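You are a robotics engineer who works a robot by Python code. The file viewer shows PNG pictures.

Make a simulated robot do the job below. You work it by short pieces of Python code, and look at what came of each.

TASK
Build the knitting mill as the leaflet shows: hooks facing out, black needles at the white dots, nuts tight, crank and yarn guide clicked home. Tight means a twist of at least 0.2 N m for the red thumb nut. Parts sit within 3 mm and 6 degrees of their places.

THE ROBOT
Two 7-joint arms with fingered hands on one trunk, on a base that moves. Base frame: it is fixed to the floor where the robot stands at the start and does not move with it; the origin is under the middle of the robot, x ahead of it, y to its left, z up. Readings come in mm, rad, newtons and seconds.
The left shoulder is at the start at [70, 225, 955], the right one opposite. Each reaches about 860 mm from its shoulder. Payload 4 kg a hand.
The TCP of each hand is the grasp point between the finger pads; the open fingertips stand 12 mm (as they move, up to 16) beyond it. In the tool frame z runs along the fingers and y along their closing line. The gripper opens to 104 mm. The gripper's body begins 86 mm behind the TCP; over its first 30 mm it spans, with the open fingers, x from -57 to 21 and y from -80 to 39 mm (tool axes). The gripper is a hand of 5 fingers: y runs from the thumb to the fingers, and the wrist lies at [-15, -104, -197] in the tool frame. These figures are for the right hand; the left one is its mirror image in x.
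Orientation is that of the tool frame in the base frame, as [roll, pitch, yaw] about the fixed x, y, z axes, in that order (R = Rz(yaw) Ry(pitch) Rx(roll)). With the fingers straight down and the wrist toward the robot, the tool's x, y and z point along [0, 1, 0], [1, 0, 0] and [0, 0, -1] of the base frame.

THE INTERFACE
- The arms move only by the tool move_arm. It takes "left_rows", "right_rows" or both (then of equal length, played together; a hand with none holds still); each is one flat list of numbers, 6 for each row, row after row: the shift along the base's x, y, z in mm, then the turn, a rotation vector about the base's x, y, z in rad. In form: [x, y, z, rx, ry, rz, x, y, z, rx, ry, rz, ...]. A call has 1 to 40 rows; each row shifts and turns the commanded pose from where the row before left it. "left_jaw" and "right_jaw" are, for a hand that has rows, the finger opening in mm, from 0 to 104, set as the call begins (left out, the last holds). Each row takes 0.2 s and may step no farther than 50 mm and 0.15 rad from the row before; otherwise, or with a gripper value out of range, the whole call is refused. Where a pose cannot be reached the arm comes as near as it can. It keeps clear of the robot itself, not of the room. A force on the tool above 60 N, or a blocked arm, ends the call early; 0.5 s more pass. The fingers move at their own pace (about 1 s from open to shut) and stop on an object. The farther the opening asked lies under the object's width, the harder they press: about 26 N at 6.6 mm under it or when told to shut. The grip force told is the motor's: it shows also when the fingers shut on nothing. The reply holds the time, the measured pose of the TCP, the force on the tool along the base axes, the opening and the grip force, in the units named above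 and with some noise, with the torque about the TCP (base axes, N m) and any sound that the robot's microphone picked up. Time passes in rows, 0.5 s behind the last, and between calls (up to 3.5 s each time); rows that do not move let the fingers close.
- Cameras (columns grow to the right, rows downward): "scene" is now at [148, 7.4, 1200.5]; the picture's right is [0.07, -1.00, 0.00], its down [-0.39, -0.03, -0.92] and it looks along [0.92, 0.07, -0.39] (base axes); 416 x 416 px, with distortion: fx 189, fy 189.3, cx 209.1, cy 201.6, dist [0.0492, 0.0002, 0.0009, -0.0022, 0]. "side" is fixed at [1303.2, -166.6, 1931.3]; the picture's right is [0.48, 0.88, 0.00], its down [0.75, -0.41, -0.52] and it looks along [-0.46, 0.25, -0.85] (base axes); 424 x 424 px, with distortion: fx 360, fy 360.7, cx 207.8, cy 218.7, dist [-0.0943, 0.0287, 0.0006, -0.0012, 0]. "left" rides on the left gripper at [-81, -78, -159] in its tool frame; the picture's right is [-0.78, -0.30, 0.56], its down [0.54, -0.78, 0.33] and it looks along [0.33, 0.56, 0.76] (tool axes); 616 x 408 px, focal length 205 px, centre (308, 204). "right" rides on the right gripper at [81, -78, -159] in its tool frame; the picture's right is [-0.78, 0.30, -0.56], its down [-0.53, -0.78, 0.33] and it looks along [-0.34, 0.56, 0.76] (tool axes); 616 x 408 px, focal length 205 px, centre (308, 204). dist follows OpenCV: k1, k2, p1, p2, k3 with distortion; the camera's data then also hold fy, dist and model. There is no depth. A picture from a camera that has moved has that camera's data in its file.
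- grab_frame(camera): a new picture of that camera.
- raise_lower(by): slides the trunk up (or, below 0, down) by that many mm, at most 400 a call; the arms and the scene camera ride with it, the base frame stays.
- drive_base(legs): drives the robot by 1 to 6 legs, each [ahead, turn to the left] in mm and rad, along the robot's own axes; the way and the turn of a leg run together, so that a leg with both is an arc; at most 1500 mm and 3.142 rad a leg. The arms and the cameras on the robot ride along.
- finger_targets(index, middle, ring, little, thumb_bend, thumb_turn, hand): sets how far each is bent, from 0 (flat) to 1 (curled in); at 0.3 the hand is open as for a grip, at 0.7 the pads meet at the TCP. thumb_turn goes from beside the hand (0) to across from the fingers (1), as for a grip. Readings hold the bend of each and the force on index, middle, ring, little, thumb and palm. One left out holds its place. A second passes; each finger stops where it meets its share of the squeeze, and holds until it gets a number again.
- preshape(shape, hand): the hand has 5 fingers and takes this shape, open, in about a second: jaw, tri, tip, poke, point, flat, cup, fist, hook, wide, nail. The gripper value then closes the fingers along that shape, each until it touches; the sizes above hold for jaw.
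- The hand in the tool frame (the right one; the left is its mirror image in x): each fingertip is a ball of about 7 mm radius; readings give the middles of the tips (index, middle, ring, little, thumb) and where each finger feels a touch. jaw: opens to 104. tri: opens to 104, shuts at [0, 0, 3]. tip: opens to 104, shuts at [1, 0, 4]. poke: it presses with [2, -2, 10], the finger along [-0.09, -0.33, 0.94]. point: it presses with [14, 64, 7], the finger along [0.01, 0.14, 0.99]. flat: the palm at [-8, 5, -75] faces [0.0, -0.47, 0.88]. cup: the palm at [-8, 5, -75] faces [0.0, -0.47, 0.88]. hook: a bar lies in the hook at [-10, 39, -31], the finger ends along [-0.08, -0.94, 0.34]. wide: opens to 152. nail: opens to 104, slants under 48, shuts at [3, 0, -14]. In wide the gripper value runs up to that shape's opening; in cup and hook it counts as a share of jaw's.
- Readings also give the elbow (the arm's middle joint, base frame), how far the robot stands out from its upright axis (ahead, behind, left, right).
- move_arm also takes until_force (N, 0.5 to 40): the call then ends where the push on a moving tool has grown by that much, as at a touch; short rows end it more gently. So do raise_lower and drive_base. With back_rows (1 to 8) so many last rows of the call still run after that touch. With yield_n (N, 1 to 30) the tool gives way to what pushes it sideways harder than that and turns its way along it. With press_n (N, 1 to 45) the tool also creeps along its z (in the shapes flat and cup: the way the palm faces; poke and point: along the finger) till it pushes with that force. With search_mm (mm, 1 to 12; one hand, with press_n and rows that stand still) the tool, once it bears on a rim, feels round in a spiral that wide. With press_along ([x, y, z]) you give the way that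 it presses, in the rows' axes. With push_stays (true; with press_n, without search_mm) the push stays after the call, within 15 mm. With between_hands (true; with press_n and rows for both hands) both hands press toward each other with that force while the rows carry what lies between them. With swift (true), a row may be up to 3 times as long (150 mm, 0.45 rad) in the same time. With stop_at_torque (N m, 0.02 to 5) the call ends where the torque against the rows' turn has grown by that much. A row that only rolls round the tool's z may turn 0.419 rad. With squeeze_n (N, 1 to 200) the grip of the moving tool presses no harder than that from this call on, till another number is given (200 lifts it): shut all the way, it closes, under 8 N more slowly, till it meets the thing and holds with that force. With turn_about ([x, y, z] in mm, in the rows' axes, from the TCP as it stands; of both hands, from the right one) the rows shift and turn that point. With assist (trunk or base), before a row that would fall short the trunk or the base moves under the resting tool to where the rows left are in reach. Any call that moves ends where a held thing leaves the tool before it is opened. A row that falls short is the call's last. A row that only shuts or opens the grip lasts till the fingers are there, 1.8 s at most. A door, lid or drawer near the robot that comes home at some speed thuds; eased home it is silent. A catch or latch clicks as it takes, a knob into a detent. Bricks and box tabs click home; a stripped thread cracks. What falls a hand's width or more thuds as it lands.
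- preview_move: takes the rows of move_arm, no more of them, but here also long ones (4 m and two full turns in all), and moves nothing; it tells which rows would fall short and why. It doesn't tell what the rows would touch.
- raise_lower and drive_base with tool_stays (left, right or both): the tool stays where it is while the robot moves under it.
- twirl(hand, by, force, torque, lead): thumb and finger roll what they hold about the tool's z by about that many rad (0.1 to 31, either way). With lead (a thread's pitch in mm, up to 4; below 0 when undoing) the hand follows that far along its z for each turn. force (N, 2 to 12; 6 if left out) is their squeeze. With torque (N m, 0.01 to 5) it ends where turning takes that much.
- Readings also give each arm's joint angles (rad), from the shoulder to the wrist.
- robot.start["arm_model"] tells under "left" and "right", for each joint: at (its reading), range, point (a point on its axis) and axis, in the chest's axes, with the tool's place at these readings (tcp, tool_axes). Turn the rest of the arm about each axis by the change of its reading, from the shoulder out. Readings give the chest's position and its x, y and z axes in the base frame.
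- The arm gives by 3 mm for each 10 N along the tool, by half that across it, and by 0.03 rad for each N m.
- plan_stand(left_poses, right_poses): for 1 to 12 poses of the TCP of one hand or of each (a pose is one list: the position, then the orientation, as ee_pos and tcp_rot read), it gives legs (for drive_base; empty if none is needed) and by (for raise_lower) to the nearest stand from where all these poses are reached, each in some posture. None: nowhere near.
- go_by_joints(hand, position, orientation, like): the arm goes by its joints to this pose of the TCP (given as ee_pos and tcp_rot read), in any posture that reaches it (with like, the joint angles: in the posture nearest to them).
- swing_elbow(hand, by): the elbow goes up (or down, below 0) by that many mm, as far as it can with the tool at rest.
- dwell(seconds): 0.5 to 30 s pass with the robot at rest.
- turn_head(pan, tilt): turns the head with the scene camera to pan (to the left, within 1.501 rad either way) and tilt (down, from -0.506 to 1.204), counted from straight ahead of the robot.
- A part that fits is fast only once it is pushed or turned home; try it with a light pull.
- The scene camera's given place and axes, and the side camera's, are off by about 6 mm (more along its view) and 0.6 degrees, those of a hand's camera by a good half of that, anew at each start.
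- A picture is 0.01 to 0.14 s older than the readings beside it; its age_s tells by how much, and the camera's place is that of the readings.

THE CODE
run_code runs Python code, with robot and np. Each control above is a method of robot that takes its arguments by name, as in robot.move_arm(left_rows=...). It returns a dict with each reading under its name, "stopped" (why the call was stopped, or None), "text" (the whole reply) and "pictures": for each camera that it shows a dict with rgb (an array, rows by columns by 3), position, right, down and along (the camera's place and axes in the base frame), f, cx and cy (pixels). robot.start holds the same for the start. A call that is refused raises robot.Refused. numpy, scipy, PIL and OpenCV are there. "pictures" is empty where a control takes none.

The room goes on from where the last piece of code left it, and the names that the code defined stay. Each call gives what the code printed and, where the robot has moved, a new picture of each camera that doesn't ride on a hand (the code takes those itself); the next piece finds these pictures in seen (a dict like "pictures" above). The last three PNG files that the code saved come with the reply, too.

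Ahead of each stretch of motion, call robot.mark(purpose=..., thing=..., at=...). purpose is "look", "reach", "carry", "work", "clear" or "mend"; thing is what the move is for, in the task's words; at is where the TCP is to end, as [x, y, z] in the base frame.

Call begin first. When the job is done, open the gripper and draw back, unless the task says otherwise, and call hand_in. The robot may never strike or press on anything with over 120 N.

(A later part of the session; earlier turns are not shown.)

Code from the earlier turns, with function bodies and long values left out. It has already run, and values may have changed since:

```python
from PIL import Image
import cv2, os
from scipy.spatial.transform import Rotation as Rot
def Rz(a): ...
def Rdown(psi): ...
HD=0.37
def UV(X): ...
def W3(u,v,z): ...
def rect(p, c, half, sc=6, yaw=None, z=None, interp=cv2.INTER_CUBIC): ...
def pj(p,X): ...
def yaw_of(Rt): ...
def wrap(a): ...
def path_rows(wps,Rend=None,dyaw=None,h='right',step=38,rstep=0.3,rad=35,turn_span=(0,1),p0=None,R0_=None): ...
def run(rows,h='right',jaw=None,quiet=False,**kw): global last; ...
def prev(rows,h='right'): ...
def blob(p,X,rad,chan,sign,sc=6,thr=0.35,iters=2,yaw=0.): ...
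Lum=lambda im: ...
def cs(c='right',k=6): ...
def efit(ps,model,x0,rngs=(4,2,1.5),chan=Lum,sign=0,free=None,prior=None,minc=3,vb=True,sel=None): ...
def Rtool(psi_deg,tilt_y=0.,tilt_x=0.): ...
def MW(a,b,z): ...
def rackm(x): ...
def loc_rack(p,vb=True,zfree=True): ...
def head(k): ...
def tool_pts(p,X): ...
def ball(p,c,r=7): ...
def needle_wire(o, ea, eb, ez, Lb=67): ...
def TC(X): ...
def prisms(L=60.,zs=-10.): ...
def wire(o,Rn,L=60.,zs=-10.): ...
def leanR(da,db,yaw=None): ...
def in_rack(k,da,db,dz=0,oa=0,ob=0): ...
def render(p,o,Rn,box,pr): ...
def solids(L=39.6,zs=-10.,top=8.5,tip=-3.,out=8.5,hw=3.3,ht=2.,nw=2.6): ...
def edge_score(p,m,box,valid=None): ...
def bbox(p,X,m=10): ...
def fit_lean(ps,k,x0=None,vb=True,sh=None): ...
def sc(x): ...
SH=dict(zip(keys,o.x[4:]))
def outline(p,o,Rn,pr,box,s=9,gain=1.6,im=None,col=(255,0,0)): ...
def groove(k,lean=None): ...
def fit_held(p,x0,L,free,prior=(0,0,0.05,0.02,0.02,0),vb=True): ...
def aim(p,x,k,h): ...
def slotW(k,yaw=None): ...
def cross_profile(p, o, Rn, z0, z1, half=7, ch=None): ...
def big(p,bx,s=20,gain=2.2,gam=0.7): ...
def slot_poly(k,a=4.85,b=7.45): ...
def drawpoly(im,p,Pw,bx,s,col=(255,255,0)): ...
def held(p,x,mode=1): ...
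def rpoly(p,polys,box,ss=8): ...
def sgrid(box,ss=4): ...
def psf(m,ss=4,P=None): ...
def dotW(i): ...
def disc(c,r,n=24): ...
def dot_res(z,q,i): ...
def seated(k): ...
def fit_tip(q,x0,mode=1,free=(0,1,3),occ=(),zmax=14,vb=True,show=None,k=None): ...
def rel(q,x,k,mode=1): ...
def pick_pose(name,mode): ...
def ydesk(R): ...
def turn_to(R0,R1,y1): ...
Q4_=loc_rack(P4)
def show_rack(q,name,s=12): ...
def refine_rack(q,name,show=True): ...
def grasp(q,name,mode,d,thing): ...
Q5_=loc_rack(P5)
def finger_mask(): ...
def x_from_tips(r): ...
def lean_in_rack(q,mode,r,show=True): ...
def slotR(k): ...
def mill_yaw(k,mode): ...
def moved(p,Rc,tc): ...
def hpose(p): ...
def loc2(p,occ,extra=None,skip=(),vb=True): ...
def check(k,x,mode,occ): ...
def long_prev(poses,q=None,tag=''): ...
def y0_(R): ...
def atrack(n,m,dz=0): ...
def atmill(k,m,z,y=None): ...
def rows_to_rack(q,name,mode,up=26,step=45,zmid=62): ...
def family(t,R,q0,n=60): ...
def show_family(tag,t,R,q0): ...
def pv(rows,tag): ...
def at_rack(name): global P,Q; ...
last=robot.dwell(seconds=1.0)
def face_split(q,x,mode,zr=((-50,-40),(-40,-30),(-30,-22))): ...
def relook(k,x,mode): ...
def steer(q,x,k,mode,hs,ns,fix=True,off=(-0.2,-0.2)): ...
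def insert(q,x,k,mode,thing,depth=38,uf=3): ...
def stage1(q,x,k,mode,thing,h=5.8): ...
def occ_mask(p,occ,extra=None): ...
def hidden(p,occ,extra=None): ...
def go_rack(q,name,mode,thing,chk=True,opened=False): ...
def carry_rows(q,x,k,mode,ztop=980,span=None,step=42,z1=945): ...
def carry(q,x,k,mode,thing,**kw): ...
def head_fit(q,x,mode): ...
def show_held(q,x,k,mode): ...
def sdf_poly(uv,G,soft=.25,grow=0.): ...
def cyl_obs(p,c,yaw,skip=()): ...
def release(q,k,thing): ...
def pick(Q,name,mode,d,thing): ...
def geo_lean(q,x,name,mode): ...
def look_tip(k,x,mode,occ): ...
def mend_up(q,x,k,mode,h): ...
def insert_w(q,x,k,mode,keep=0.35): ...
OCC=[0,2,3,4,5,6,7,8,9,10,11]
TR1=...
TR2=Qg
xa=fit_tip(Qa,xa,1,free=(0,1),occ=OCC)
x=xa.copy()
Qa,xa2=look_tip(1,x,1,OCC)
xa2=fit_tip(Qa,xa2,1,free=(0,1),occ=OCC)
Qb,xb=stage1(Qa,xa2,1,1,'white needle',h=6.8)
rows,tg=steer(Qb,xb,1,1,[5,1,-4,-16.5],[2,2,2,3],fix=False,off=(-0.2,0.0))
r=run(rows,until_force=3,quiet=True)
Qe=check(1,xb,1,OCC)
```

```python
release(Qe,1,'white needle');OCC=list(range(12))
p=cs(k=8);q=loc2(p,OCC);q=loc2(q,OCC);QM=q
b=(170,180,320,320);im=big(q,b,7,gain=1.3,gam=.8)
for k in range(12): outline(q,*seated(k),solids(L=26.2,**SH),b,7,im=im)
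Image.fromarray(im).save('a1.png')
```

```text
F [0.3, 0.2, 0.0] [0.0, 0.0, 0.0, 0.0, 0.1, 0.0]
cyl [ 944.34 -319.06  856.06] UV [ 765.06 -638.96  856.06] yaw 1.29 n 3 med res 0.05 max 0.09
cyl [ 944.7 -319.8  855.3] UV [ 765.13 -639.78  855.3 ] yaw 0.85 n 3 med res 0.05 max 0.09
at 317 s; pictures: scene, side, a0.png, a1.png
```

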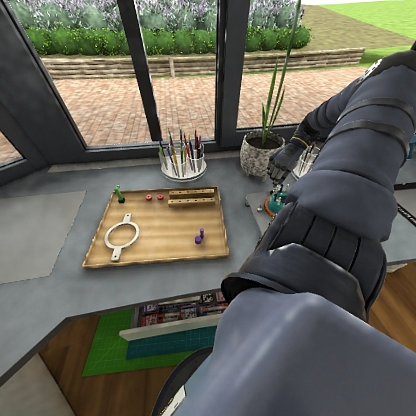

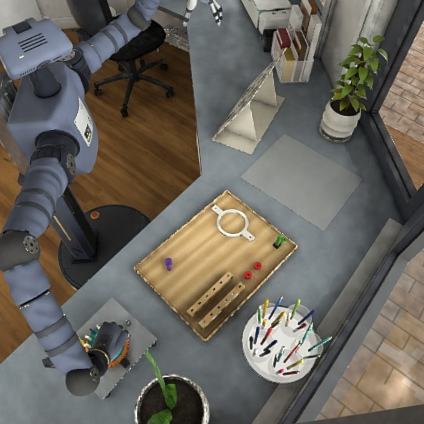

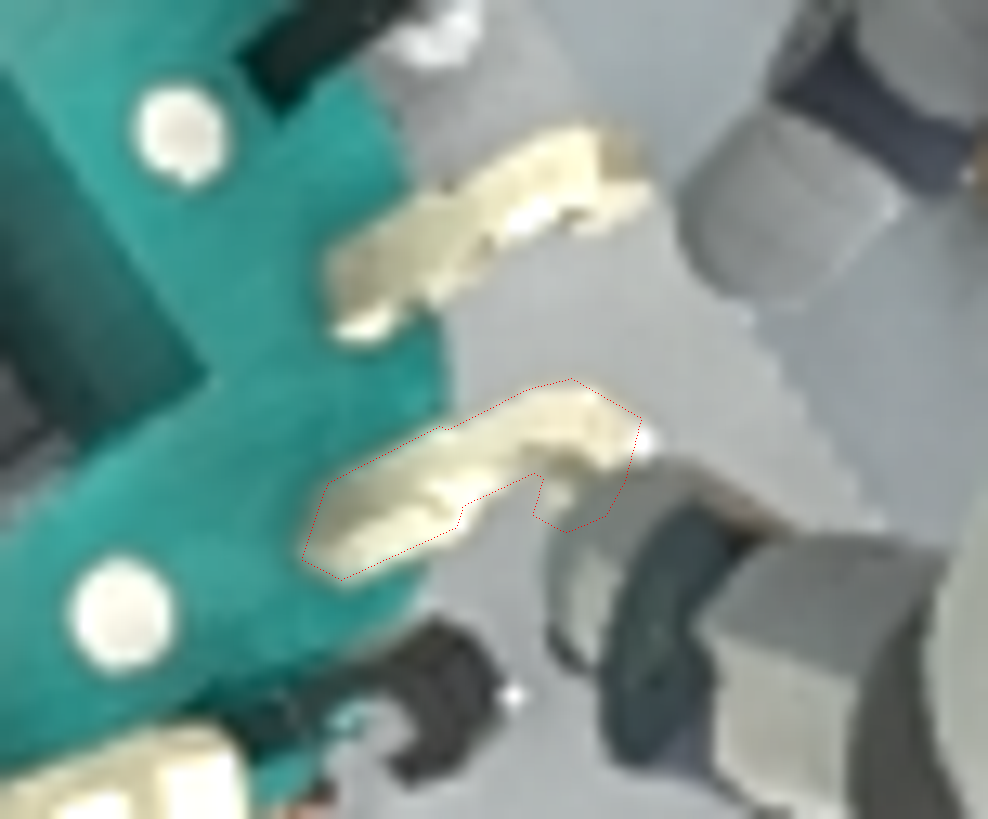

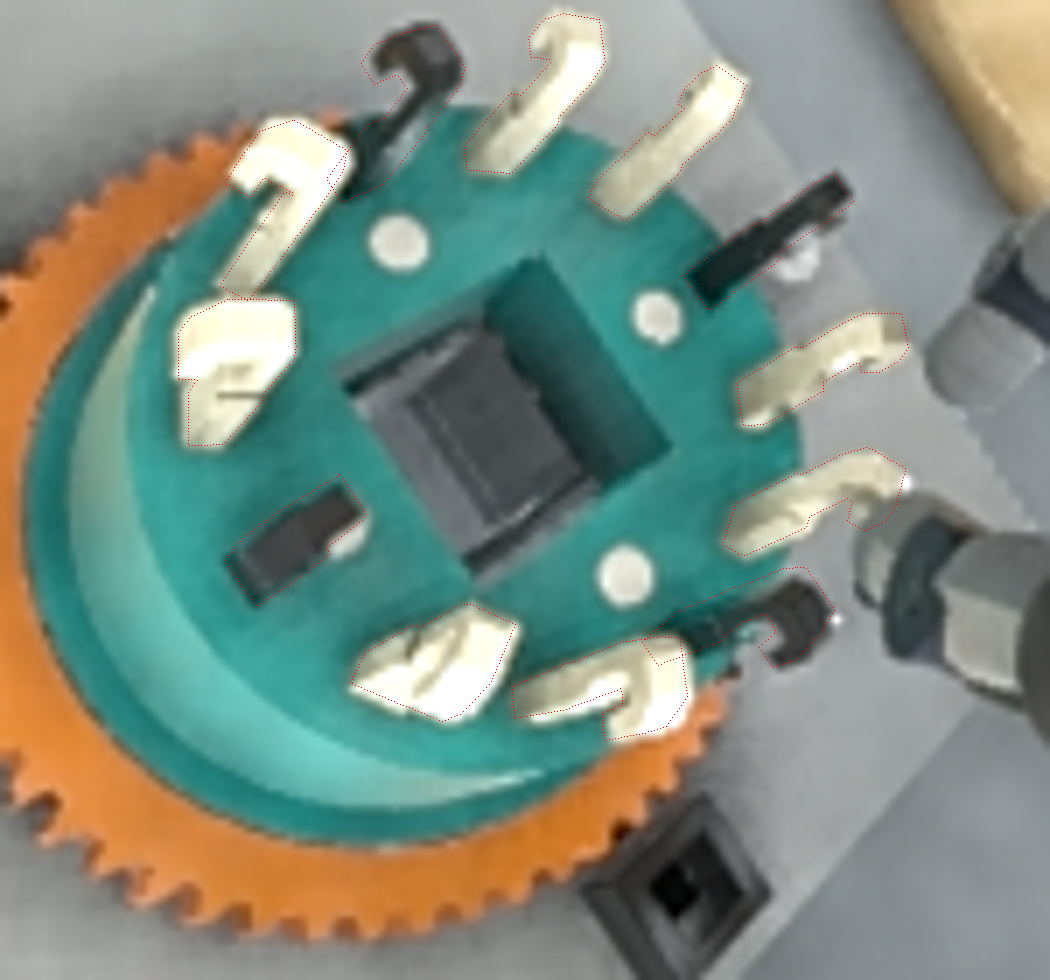

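```python
RC=W3(766.4,-27,764.3);RYAW=HD+np.radians(-4.3)
ims=[np.clip(rect(p,RC,(75,115),5,yaw=RYAW)*1.1,0,255).astype(np.uint8) for p in (TR1,Q4_)]
Image.fromarray(np.hstack(ims)).save('a0.png')
b=(150,30,305,165);Image.fromarray(big(TR2,b,8,gain=1.0,gam=1.0)).save('a1.png')
```

```text
at 317 s; pictures: a0.png, a1.png
```

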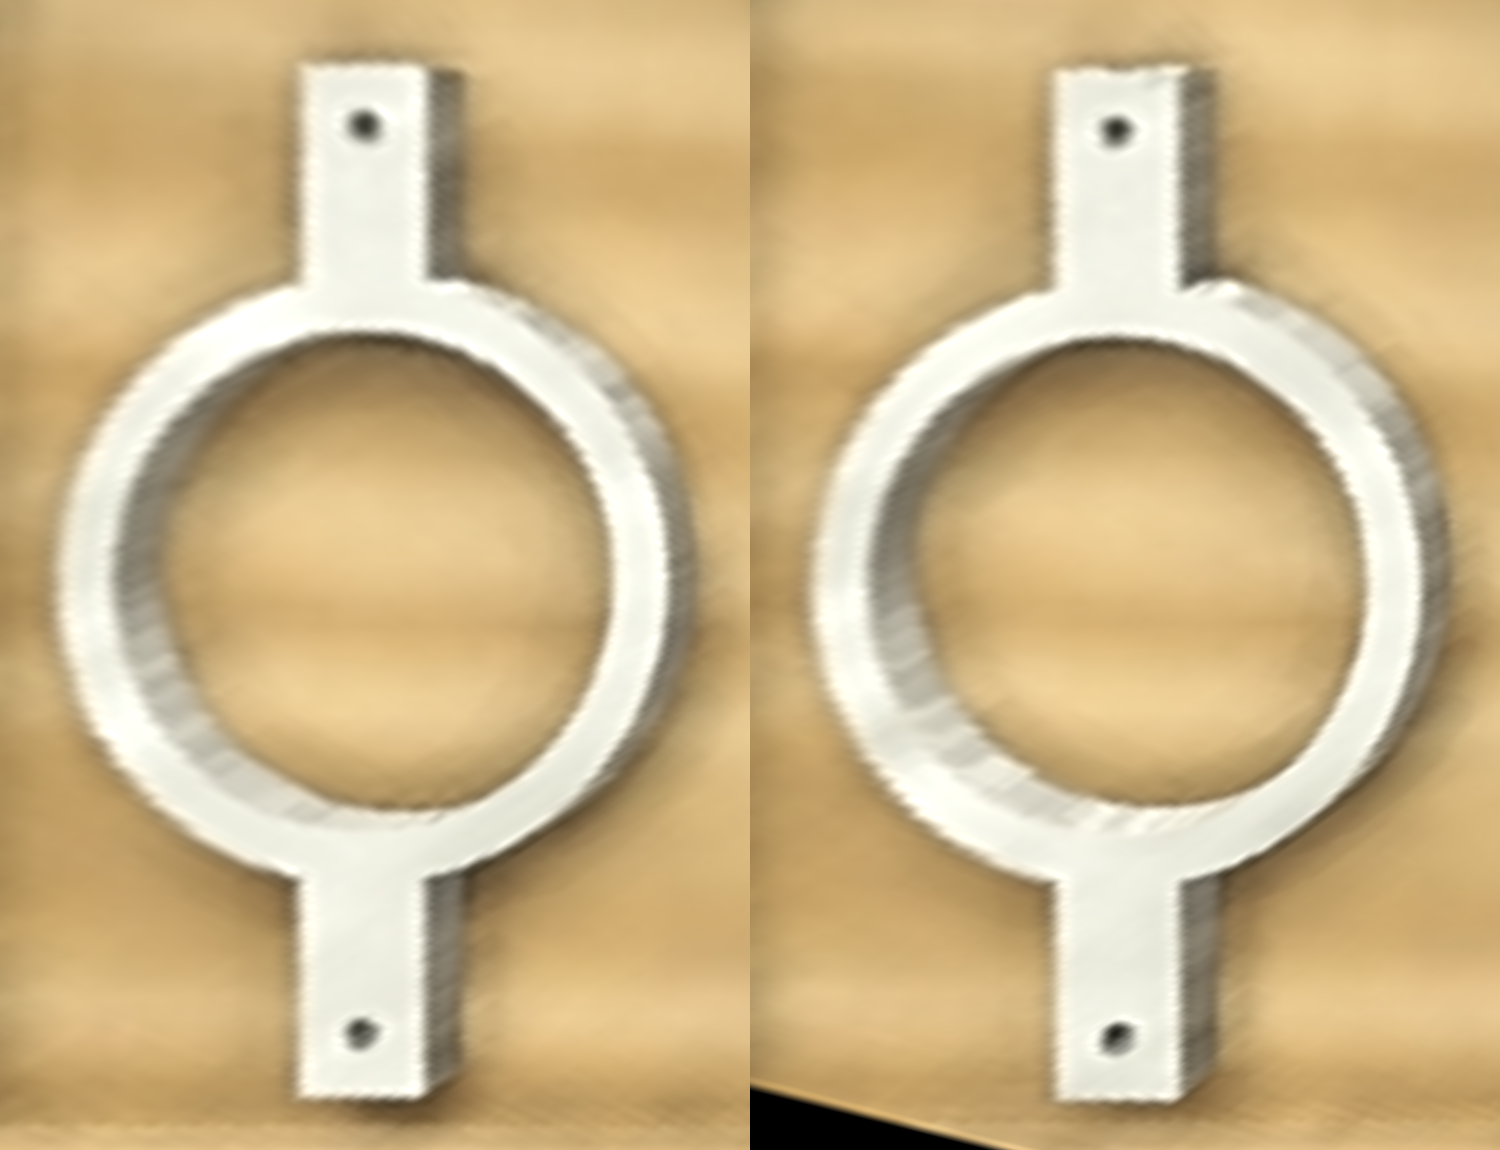

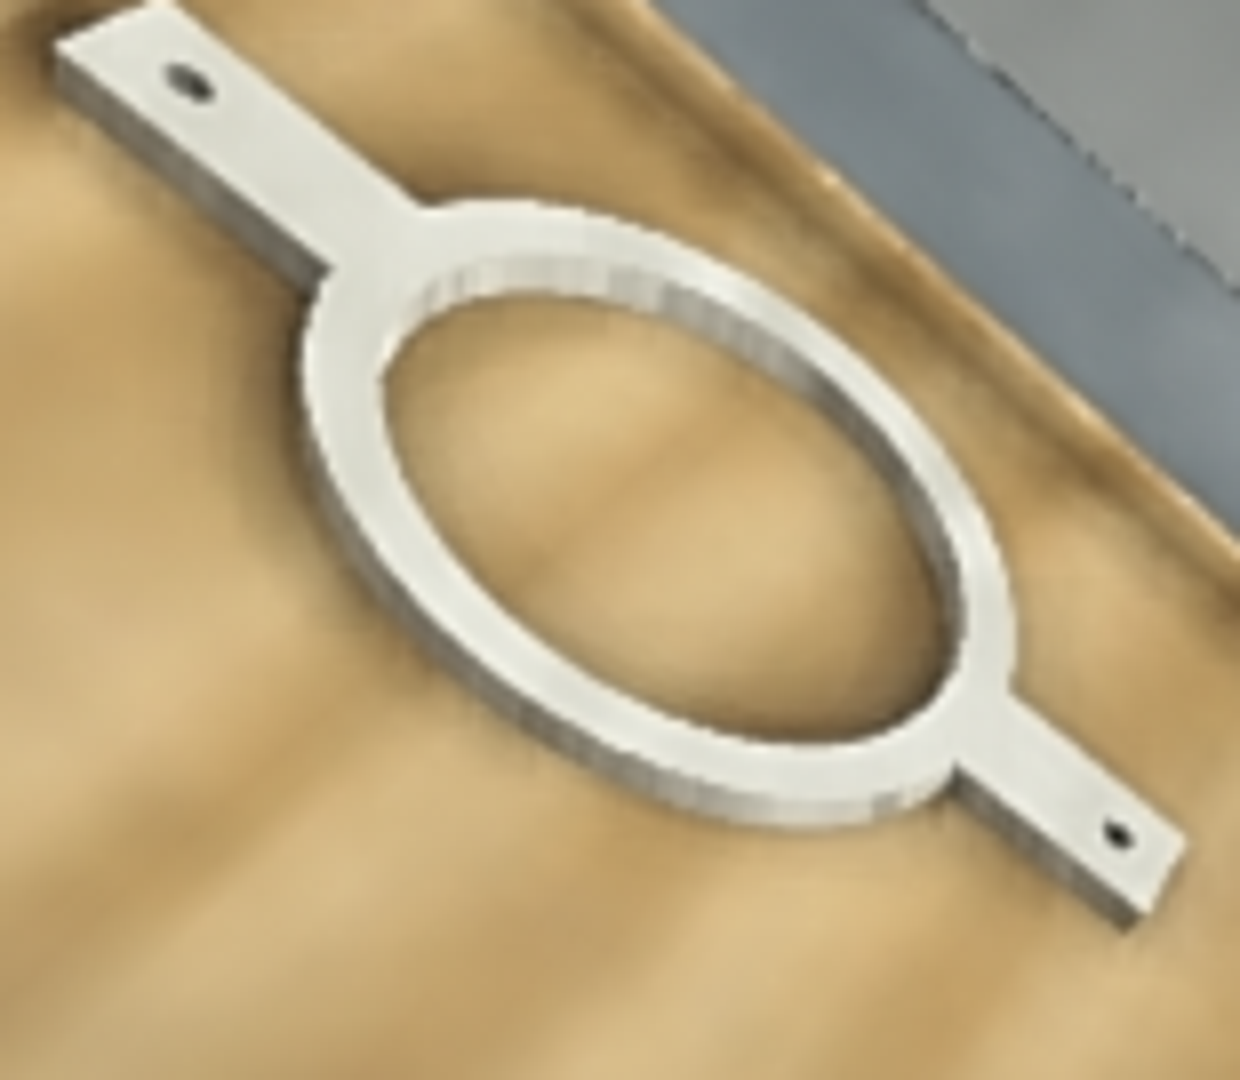

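```python
RT=7.3;RI,RO,EW,EL=50.0,60.4,12.3,102.0
def ring_pts(g=0.35):
    X=[];N=[]
    for a in np.radians(np.arange(0,360,4)):
        n=np.array([np.cos(a),np.sin(a),0]);X.append(n*(RI-g));N.append(-n)
        if abs(n[1])*RO>EW+4: X.append(n*(RO+g));N.append(n)
    for s in (-1,1):
        for e in (-1,1):
            for a in np.linspace(64,99,12): X.append([s*a,e*(EW+g),0]);N.append([0,e,0])
        for b in np.linspace(-9,9,6): X.append([s*(EL+g),b,0]);N.append([s,0,0])
    return np.array(X,float),np.array(N,float)
RX,RN=ring_pts()
def ringR(x): return Rz(x[3])@Rot.from_rotvec([x[4],x[5],0]).as_matrix()
def ringm(x): R=ringR(x);return x[:3]+RX@R.T,RN@R.T
Bch=lambda im:im[...,2]
for p in (TR1,TR2,Q4_,Q5_):
    x=efit([p],ringm,[*RC,RYAW,0,0],sign=-1,chan=Bch,free=[0,1,2,3],rngs=(3,2,1.5));print(UV(x[:3]),np.degrees(x[3]-HD).round(2))
```

```text
n [219] med 0.1 inl 215
[765.6  -25.86 765.49] -4.48
  n [220] med 0.1 inl 217
[765.38 -25.74 765.02] -4.42
  n [216] med 0.11 inl 206
[764.58 -25.87 764.79] -4.22
  n [203] med 0.1 inl 196
[765.01 -25.12 764.38] -4.37
at 317 s; pictures: none, as the robot has not moved
```

```python
RC=W3(765.2,-25.7,763.9);RYAW=HD+np.radians(-4.38)
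ear=RC+83*np.array([np.cos(RYAW),np.sin(RYAW),0]);Rr=Rtool(85.62)
t0,R0=hpose(QM);hov=ear+[0,0,42]
wps=[[t0[0],t0[1],935],hov+[0,0,55],hov]
rows=path_rows(wps,Rr,p0=t0,R0_=R0,rad=35,step=45,turn_span=(0.05,.85))
if prev(rows+[[0,0,-19,0,0,0]]*2):
    robot.mark(purpose='reach',thing='clamp ring',at=hov.round().tolist());r=run(rows)
    last=robot.preshape(shape='tri',hand='right');print(last['right_fingertips'],last['right_finger_gap'],last['right_bend'])
    P=cs();Image.fromarray(P['rgb']).resize((1232,816),Image.BICUBIC).save('a1.png')
```

```text
18 rows: every row is in reach
t=321.7 stopped=None
 right: pos [802.2 277.4 804.8] rot [-3.135, 0.003, -2.844] F [ 0.5  0.3 -0.6] T [ 0.01 -0.02 -0.02] gap 13.6 grip 0.1 ff [0.0, 0.0, 0.0, 0.1, 0.1, 0.1] q [ 0.86  0.67 -0.74  1.18 -1.9   1.07  2.62] elbow [ 787.  -121.9  992.6]
  > right joints allow a turn about the tool's z of: [0.175, -0.873]
[[8.5, 57.0, 3.1], [-9.7, 51.8, 5.2], [-25.7, -6.8, -56.2], [-36.3, -7.9, -62.1], [-0.7, -58.4, 2.0]] 95.7 [0.31, 0.35, 0.95, 0.96, 0.33, 0.98]
at 323 s; pictures: scene, side, a1.png
```

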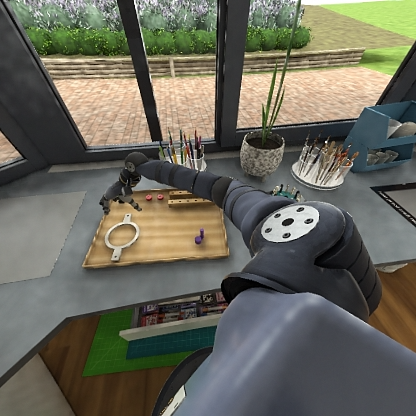

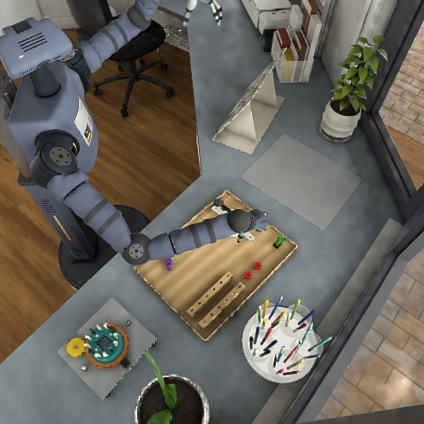

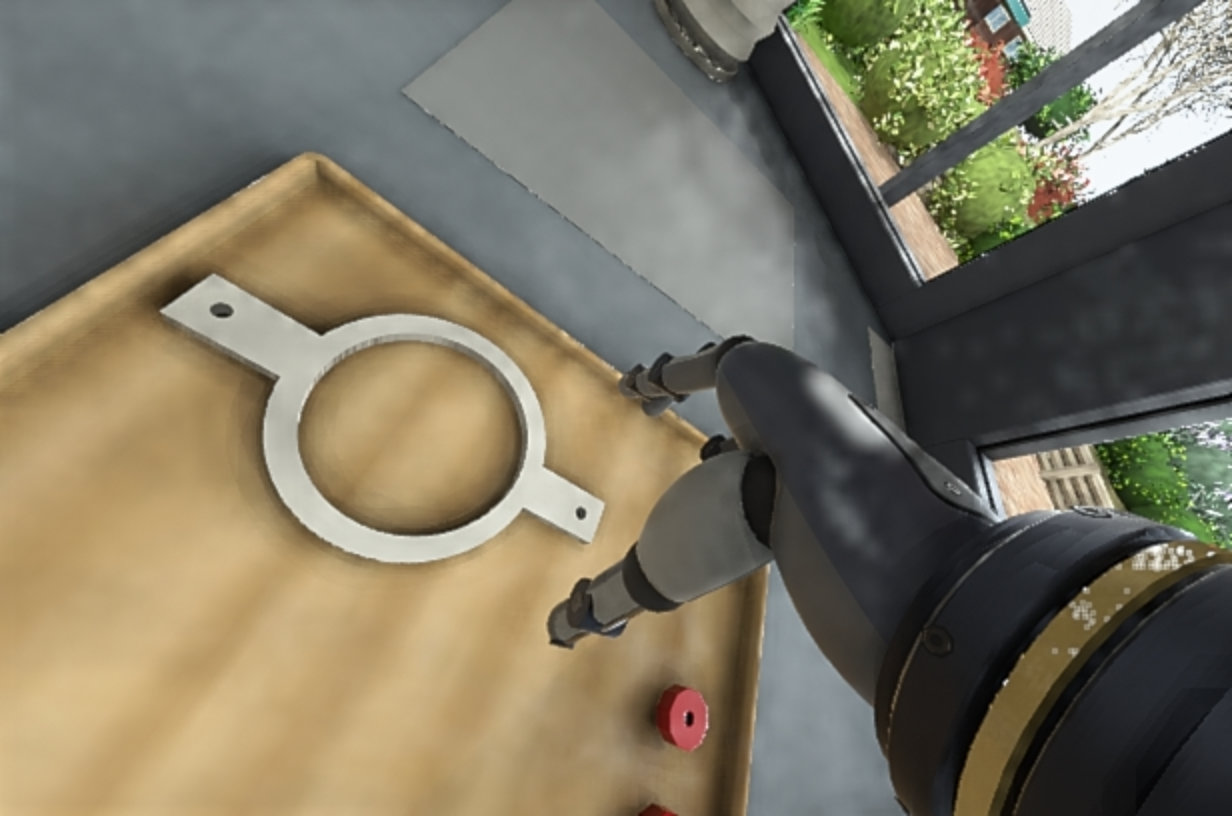

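```python
xr=efit([P],ringm,[*RC,RYAW,0,0],sign=-1,chan=Bch,free=[0,1,2,3],rngs=(4,2,1.5));print(UV(xr[:3]),np.degrees(xr[3]-HD).round(2))
h1,_=blob(P,xr[:3]+90*ringR(xr)[:,0],7,Lum,-1);h2,_=blob(P,xr[:3]-90*ringR(xr)[:,0],7,Lum,-1);print((h1-xr[:3])@ringR(xr),(h2-xr[:3])@ringR(xr))
def ringm2(x):
    global RI,RO,EW,EL
    sv_=(RI,RO,EW,EL);RI,RO,EW,EL=x[6:10];X,N=ring_pts();RI,RO,EW,EL=sv_
    if len(X)!=len(RX): X,N=RX,RN
    R=ringR(x);return x[:3]+X@R.T,N@R.T
y=efit([P],ringm2,[*xr,RI,RO,EW,EL],sign=-1,chan=Bch,free=[0,1,3,6,7,8,9],rngs=(2,1.5));print(y[6:])
t0,R0=hpose(P);print(t0)
tg=xr[:3]+83*ringR(xr)[:,0];tg[2]=xr[2]+4
def ring_carry(t0,R0,t1,R1,dy,zt=935,span=(.12,.85)):
    return path_rows([[t0[0],t0[1],850],[t1[0],t1[1]+60,zt],t1],R1,dyaw=dy,p0=t0,R0_=R0,rad=45,step=42,turn_span=span)
for nm,b,yw in (('right',-83,0.7),('left',83,180.7)):
  for sp in ((.12,.85),(.3,.95),(.5,.95)):
    t1=MW(0,b,905);rows=[[*(tg-t0),0,0,0]]+ring_carry(tg,R0,t1,Rtool(yw),np.radians(yw-85.6),span=sp)+[[0,0,-40,0,0,0]]*2;pv(rows,nm+str(sp))
```

```text
n [222] med 0.23 inl 167
[768.02 -27.42 762.72] -4.56
[90.53  0.12  0.  ] [-90.59  -0.53   0.  ]
  n [222] med 0.21 inl 174
[ 50.    60.4   12.3  102.73]
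[802.88 277.5  806.26]
right(0.12, 0.85) 23 every row is in reach
right(0.3, 0.95) 23 every row is in reach
right(0.5, 0.95) 25 every row is in reach
left(0.12, 0.85) 20 every row is in reach
left(0.3, 0.95) 22 every row is in reach
left(0.5, 0.95) 24 every row is in reach
at 323 s; pictures: scene, side
```

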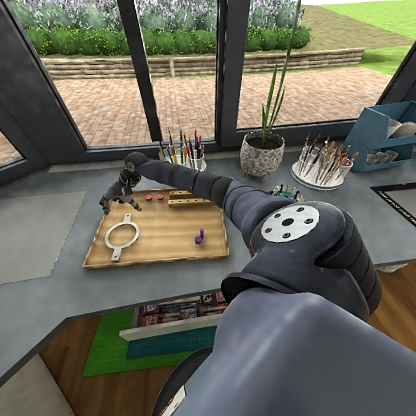

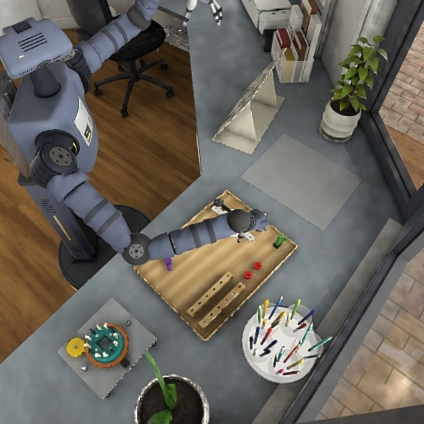

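```python
ANG=np.radians(np.arange(0,360,4));NI=np.stack([np.cos(ANG),np.sin(ANG),0*ANG],1);NO=NI[abs(NI[:,1])*60.4>16.5]
def ring_pts2(ri,ro,ew,el):
    X=[NI*ri,NO*ro];N=[-NI,NO]
    for s in (-1,1):
        for e in (-1,1):
            a=np.linspace(64,99,12);X.append(np.stack([s*a,0*a+e*ew,0*a],1));N.append(np.tile([0,e,0.],(12,1)))
        b=np.linspace(-9,9,6);X.append(np.stack([0*b+s*el,b,0*b],1));N.append(np.tile([s,0,0.],(6,1)))
    return np.vstack(X),np.vstack(N)
def ringm2(x):
    X,N=ring_pts2(*x[6:10]);R=ringR(x);return x[:3]+X@R.T,N@R.T
for p in (P,TR1,TR2):
    x0=efit([p],ringm,[*RC,RYAW,0,0],sign=-1,chan=Bch,free=[0,1,2,3],rngs=(4,2,1.5),vb=False)
    y=efit([p],ringm2,[*x0,49.7,60.7,12.6,102.4],sign=-1,chan=Bch,free=[0,1,3,4,5,6,7,8,9],rngs=(2,1.5,1.2))
    h=[(blob(p,y[:3]+s*90*ringR(y)[:,0],7,Lum,-1)[0]-y[:3])@ringR(y) for s in (1,-1)];k_=180/(h[0][0]-h[1][0])
    print(y[4:6].round(4),(y[6:]*k_).round(2),np.round(h,2).tolist(),k_)
b=(70,130,310,290);im=big(P,b,5,gain=1.1,gam=1);Image.fromarray(im).save('a0.png')
```

```text
n [220] med 0.08 inl 216
[ 0. -0.] [ 49.63  60.19  12.19 102.34] [[90.68, -0.11, -0.0], [-90.44, -0.16, 0.0]] 0.9937891837927554
  n [219] med 0.05 inl 217
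[0. 0.] [ 49.5   60.19  12.36 102.43] [[90.63, 0.01, 0.0], [-89.79, 0.2, -0.0]] 0.9976571228203261
  n [220] med 0.05 inl 218
[0. 0.] [ 49.49  60.23  12.35 102.35] [[90.73, 0.0, 0.0], [-90.03, 0.3, -0.0]] 0.9958351383674913
at 323 s; pictures: a0.png
```

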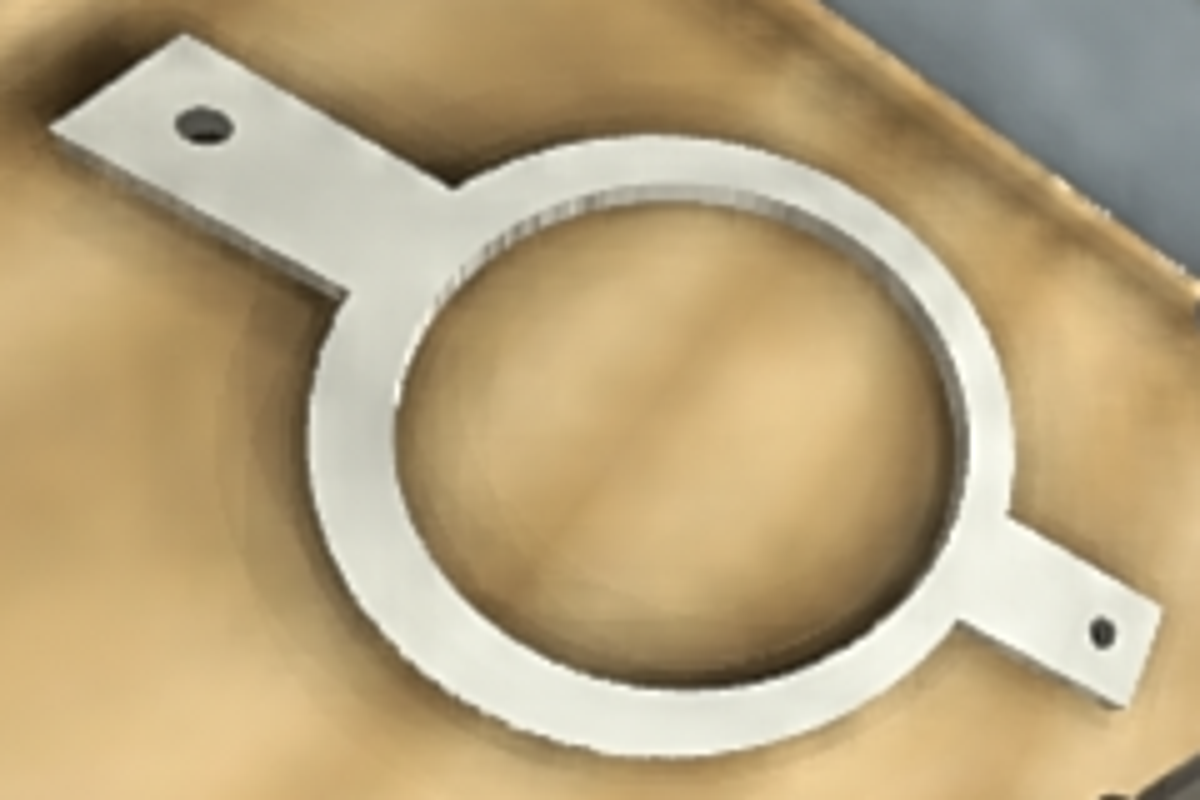

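```python
RX,RN=ring_pts2(49.55,60.2,12.25,102.35)
xr=efit([P],ringm,[*RC,RYAW,0,0],sign=-1,chan=Bch,rngs=(4,2,1.5,1.2),prior=lambda y:y[4:6]*20);print(UV(xr[:3]),np.degrees(xr[3]-HD).round(2),xr[4:])
t0,R0=hpose(P);Rg=Rdown(xr[3]+np.pi/2);tg=xr[:3]+83*ringR(xr)[:,0];tg[2]=xr[2]+10
robot.mark(purpose='reach',thing='clamp ring',at=(tg-[0,0,4]).round().tolist())
rows=path_rows([tg+[0,0,8],tg],Rg,p0=t0,R0_=R0,step=9,rad=5)
r=run(rows,jaw=35);print(r['right_fingertips'])
P2=cs();x2=efit([P2],ringm,xr,sign=-1,chan=Bch,rngs=(4,2,1.5,1.2),prior=lambda y:y[4:6]*20)
t,Rt=hpose(P2);print('ear point in tool',(x2[:3]+83*ringR(x2)[:,0]-t)@Rt,'yaw',np.degrees(wrap(yaw_of(Rt)-yaw_of(Rdown(x2[3]+np.pi/2)))))
Image.fromarray(big(P2,(220,190,380,310),7,gain=1.1,gam=1)).save('a0.png')
```

```text
n [220] med 0.09 inl 218
[767.8  -27.96 764.03] -4.39 [ 0. -0.]
t=324.3 stopped=None
 right: pos [803.7 275.5 773. ] rot [3.139, 0.002, -2.846] F [-0.4  0.2 -0.5] T [ 0.01 -0.01  0.02] gap 36.4 grip 0.0 ff [0.0, 0.0, 0.0, 0.0, 0.0, 0.0] q [ 0.81  0.65 -0.74  1.13 -1.89  1.    2.57] elbow [ 779.6 -123.8  983.2]
  > right joints allow a turn about the tool's z of: [0.524, -0.698]
[[9.0, 24.0, 4.2], [-9.5, 24.7, 3.7], [-25.7, -6.8, -56.2], [-36.3, -7.9, -62.1], [0.0, -25.9, 2.8]]
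  n [222] med 0.11 inl 218
ear point in tool [-1.98 -0.7   9.52] yaw 0.10729846343352985
at 324 s; pictures: scene, side, a0.png
```

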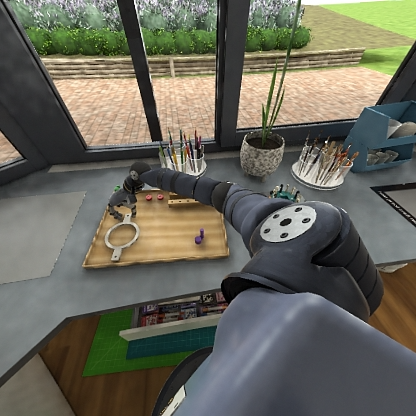

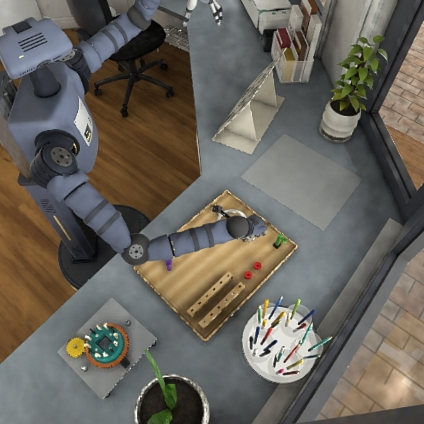

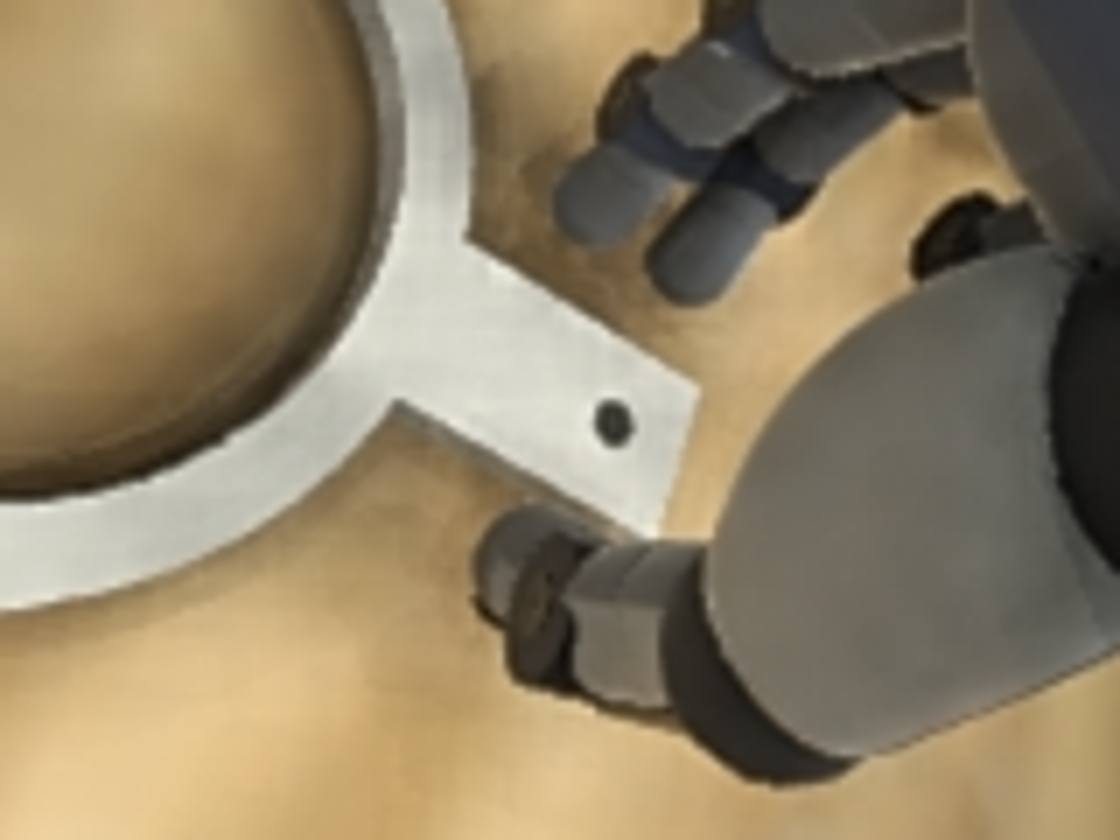

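```python
ax=Rt[:,0];rv=ax*(-np.radians(1.8))
# check the sense: the thumb side (-y) must go down
print((Rot.from_rotvec(rv).as_matrix()@Rt)[:,1][2])
if (Rot.from_rotvec(rv).as_matrix()@Rt)[2,1]<Rt[2,1]: rv=-rv
dv=Rt@np.array([-1.0,0,0])
robot.mark(purpose='reach',thing='clamp ring',at=(t+[0,0,-6]).round().tolist())
r=run([[dv[0],dv[1],-2.5,*rv],[0,0,-2,0,0,0],[0,0,-1.5,0,0,0],[0,0,-1.2,0,0,0],[0,0,-1.2,0,0,0],[0,0,-1.2,0,0,0]],until_force=4)
print(r['right_fingertips'],r['right_touch'])
```

```text
0.03415887751928191
t=326.2 stopped=stopped in row 6 (right hand): the force on the tool changed by as much as was asked; the commanded pose now lies on the row's line, as far along as the tool got
 right: pos [804.6 275.1 767.5] rot [3.107, 0.002, -2.847] F [ 0.6 -0.4  0. ] T [-0.02  0.02 -0.02] gap 35.8 grip 0.1 ff [0.0, 0.1, 0.1, 0.1, 0.6, 0.1] q [ 0.79  0.65 -0.72  1.13 -1.86  0.97  2.54] elbow [ 779.1 -126.5  975.7]
  > right joints allow a turn about the tool's z of: [0.524, -0.698]
  > stopped in row 6 (right hand): the force on the tool changed by as much as was asked; the commanded pose now lies on the row's line, as far along as the tool got
[[9.0, 24.0, 4.2], [-9.0, 23.9, 3.7], [-25.7, -6.8, -56.2], [-36.3, -7.9, -62.1], [0.0, -25.9, 2.8]] [None, None, None, None, [3.8, -28.5, 12.0]]
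at 326 s; pictures: scene, side
```

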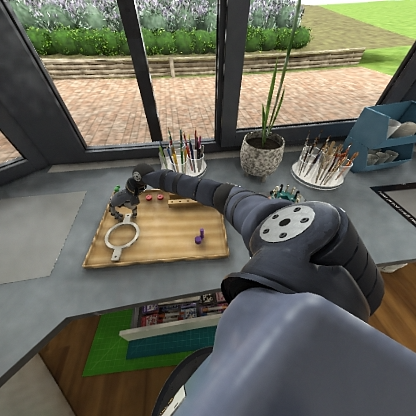

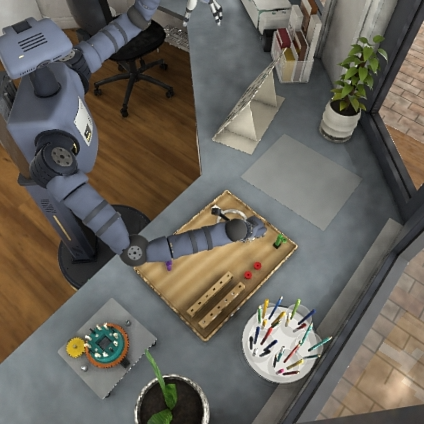

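```python
P3=cs(k=3);t,Rt=hpose(P3);ta=Rt@np.array([0,-27,12.])
robot.mark(purpose='reach',thing='clamp ring',at=t.round().tolist())
r=run([[0,0,-0.3,*(-rv*1.15)],[0]*6],turn_about=ta.tolist());print(r['right_touch'])
r=run([[0]*6]*3,jaw=8,squeeze_n=18);print(r['right_fingertips'],r['right_touch'])
P4=cs();x4=efit([P4],ringm,x2,sign=-1,chan=Bch,rngs=(4,2,1.5,1.2),prior=lambda y:y[4:6]*5)
def ring_in_hand(p,x):
    t,Rt=hpose(p);R=ringR(x);return (x[:3]-t)@Rt,Rt.T@R
c_,R_=ring_in_hand(P4,x4);print(c_,R_,x4[4:])
Image.fromarray(big(P4,(220,190,380,310),7,gain=1.1,gam=1)).save('a0.png')
```

```text
t=326.7 stopped=None
 right: pos [804.  275.2 766.6] rot [-3.14, -0.003, -2.845] F [-0.8 -0.6  1.8] T [0.   0.   0.01] gap 35.9 grip 0.0 ff [0.6, 0.1, 0.1, 0.1, 0.9, 0.1] q [ 0.81  0.64 -0.74  1.1  -1.88  1.    2.56] elbow [ 776.6 -121.4  981.2]
  > right joints allow a turn about the tool's z of: [0.524, -0.698]
[[12.0, 25.4, 12.1], None, None, None, [4.0, -29.1, 12.2]]
t=327.8 stopped=None
 right: pos [804.1 275.  766.9] rot [-3.14, -0.003, -2.845] F [ 1.6 -0.4  1.7] T [-0.06  0.    0.01] gap 18.3 grip 18.1 ff [8.4, 7.4, 0.0, 0.0, 16.4, 0.0] q [ 0.81  0.64 -0.74  1.1  -1.88  1.    2.56] elbow [ 776.6 -121.4  981.2]
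  > left_mean force: [0.03, -0.3, 0.11]
  > right_mean force: [-0.15, -0.25, 1.93]
  > right joints allow a turn about the tool's z of: [0.524, -0.698]
[[8.0, 15.1, 4.3], [-8.3, 15.0, 3.7], [-25.9, -7.0, -58.9], [-36.0, -7.5, -65.4], [0.1, -18.2, 2.9]] [[7.8, 11.9, 4.2], [-9.3, 10.6, 3.9], None, None, [0.0, -12.9, 4.1]]
  n [211] med 0.12 inl 204
[81.66 -0.44  4.02] [[-1.   -0.01  0.  ]
 [-0.01  1.   -0.  ]
 [-0.   -0.   -1.  ]] [ 0.01 -0.  ]
at 328 s; pictures: scene, side, a0.png
```

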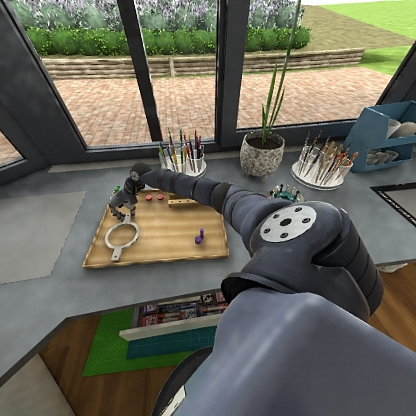

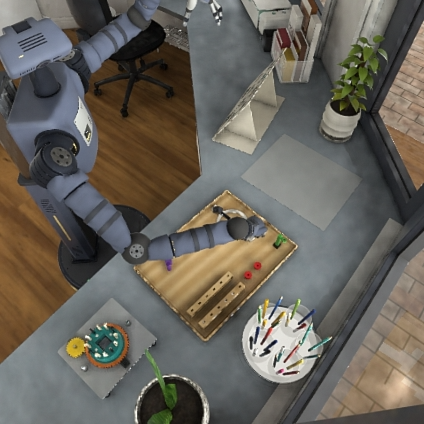

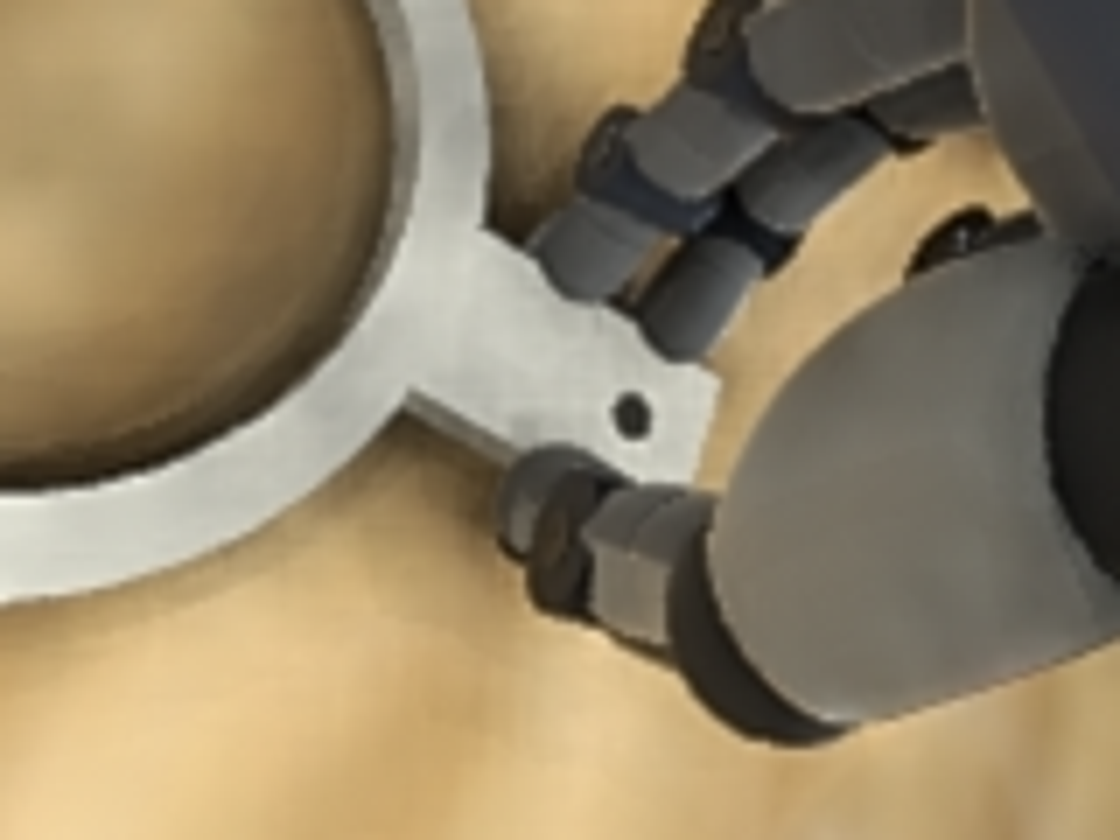

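```python
robot.mark(purpose='carry',thing='clamp ring',at=(hpose(P4)[0]+[0,0,25]).round().tolist())
r=run([[0,0,s,0,0,0] for s in (3,6,8,8)]);print(r['right_fingertips'],r['right_touch'])
def ring_pred(p,c_,R_):
    t,Rt=hpose(p);R=Rt@R_;yw=np.arctan2(R[1,0],R[0,0]);rv=Rot.from_matrix(Rz(-yw)@R).as_rotvec();return np.array([*(t+Rt@c_),yw,rv[0],rv[1]])
def ring_fit(p,c_,R_,rngs=(6,3,1.5,1.2),chan=Bch,show=True,sel=None):
    x=efit([p],ringm,ring_pred(p,c_,R_),sign=-1,chan=chan,rngs=rngs,prior=lambda y:y[4:6]*1,sel=sel);c2,R2=ring_in_hand(p,x)
    print('ring in hand',c2.round(2),'tilt',x[4:].round(3),'axes',Rot.from_matrix(R2@np.diag([-1,1,-1])).as_rotvec().round(3))
    if show:
        b=(40,90,350,310);im=big(p,b,4,gain=1.1,gam=.9);uv=(pj(p,ringm(x)[0])-b[:2]+.5)*4-.5
        for u,v in uv: cv2.circle(im,(int(round(u)),int(round(v))),1,(255,0,0),-1)
        Image.fromarray(im).save('a0.png')
    return x,c2,R2
P5=cs();x5,c5,R5=ring_fit(P5,c_,R_,rngs=(10,6,3,1.5,1.2))
```

```text
t=329.0 stopped=None
 right: pos [804.2 276.  790. ] rot [3.141, -0.003, -2.845] F [0.5 0.1 0. ] T [ 0.03 -0.03  0.03] gap 12.4 grip 17.7 ff [0.0, 9.0, 0.0, 0.1, 9.2, 0.1] q [ 0.84  0.66 -0.74  1.16 -1.89  1.04  2.6 ] elbow [ 782.5 -122.2  987.9]
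  > right joints allow a turn about the tool's z of: [0.175, -0.698]
[[6.9, 3.3, 0.0], [-9.3, 15.2, 5.6], [-24.5, -4.9, -65.0], [-37.3, -5.8, -69.9], [-0.4, -9.5, 1.3]] [None, [-6.2, 13.5, 12.6], None, None, [-5.1, -9.1, 7.7]]
  n [119] med 0.38 inl 67
ring in hand [81.6  -0.34  5.36] tilt [-0.03  0.09] axes [0.03 0.09 0.  ]
at 329 s; pictures: scene, side, a0.png
```

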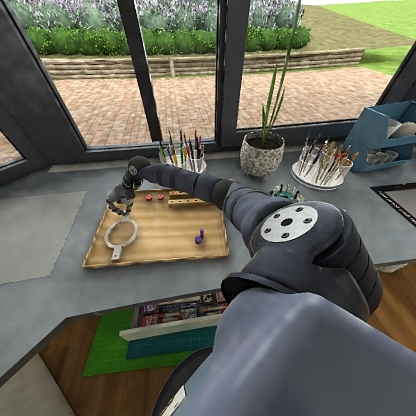

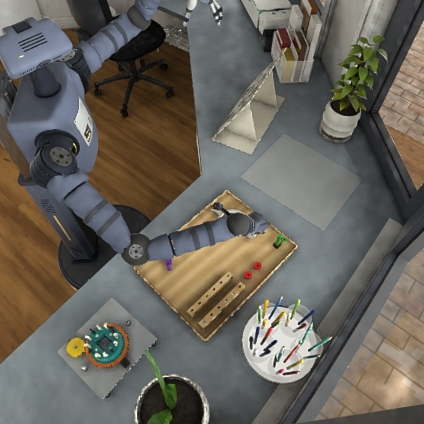

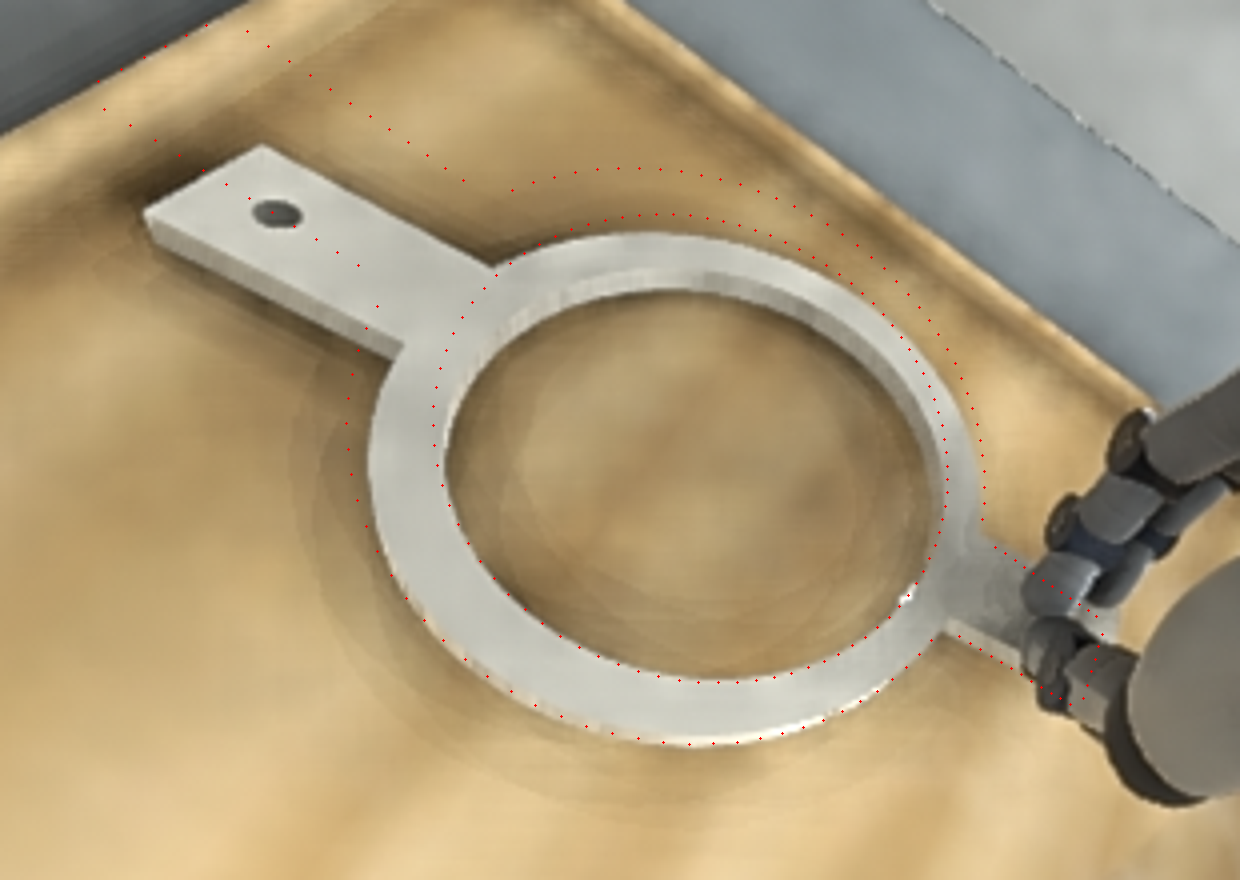

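```python
robot.mark(purpose='mend',thing='clamp ring',at=(hpose(P5)[0]+[0,0,-17]).round().tolist())
r=run([[0,0,-s,0,0,0] for s in (4,5,4,3,2,2,2)],until_force=3);print(r['right_fingertips'],r['right_touch'])
P6=cs(k=3);Image.fromarray(big(P6,(40,90,350,310),4,gain=1.1,gam=.9)).save('a0.png')
```

```text
t=330.5 stopped=stopped in row 6 (right hand): the held thing left the tool; the commanded pose is now the measured one
 right: pos [805.1 276.6 776.3] rot [3.141, -0.003, -2.845] F [-0.4 -0.9 -0.2] T [0.01 0.01 0.  ] gap 5.8 grip 14.8 ff [0.0, 0.1, 0.0, 0.0, 0.0, 0.1] q [ 0.83  0.65 -0.74  1.12 -1.88  1.01  2.57] elbow [ 777.5 -121.6  981.6]
  > right joints allow a turn about the tool's z of: [0.524, -0.698]
  > stopped in row 6 (right hand): the held thing left the tool; the commanded pose is now the measured one
Traceback (most recent call last):
  File "code201", line 2, in <module>
    r=run([[0,0,-s,0,0,0] for s in (4,5,4,3,2,2,2)],until_force=3);print(r['right_fingertips'],r['right_touch'])
                                                                                               ~^^^^^^^^^^^^^^^
KeyError: 'right_touch'
at 331 s; pictures: scene, side
```

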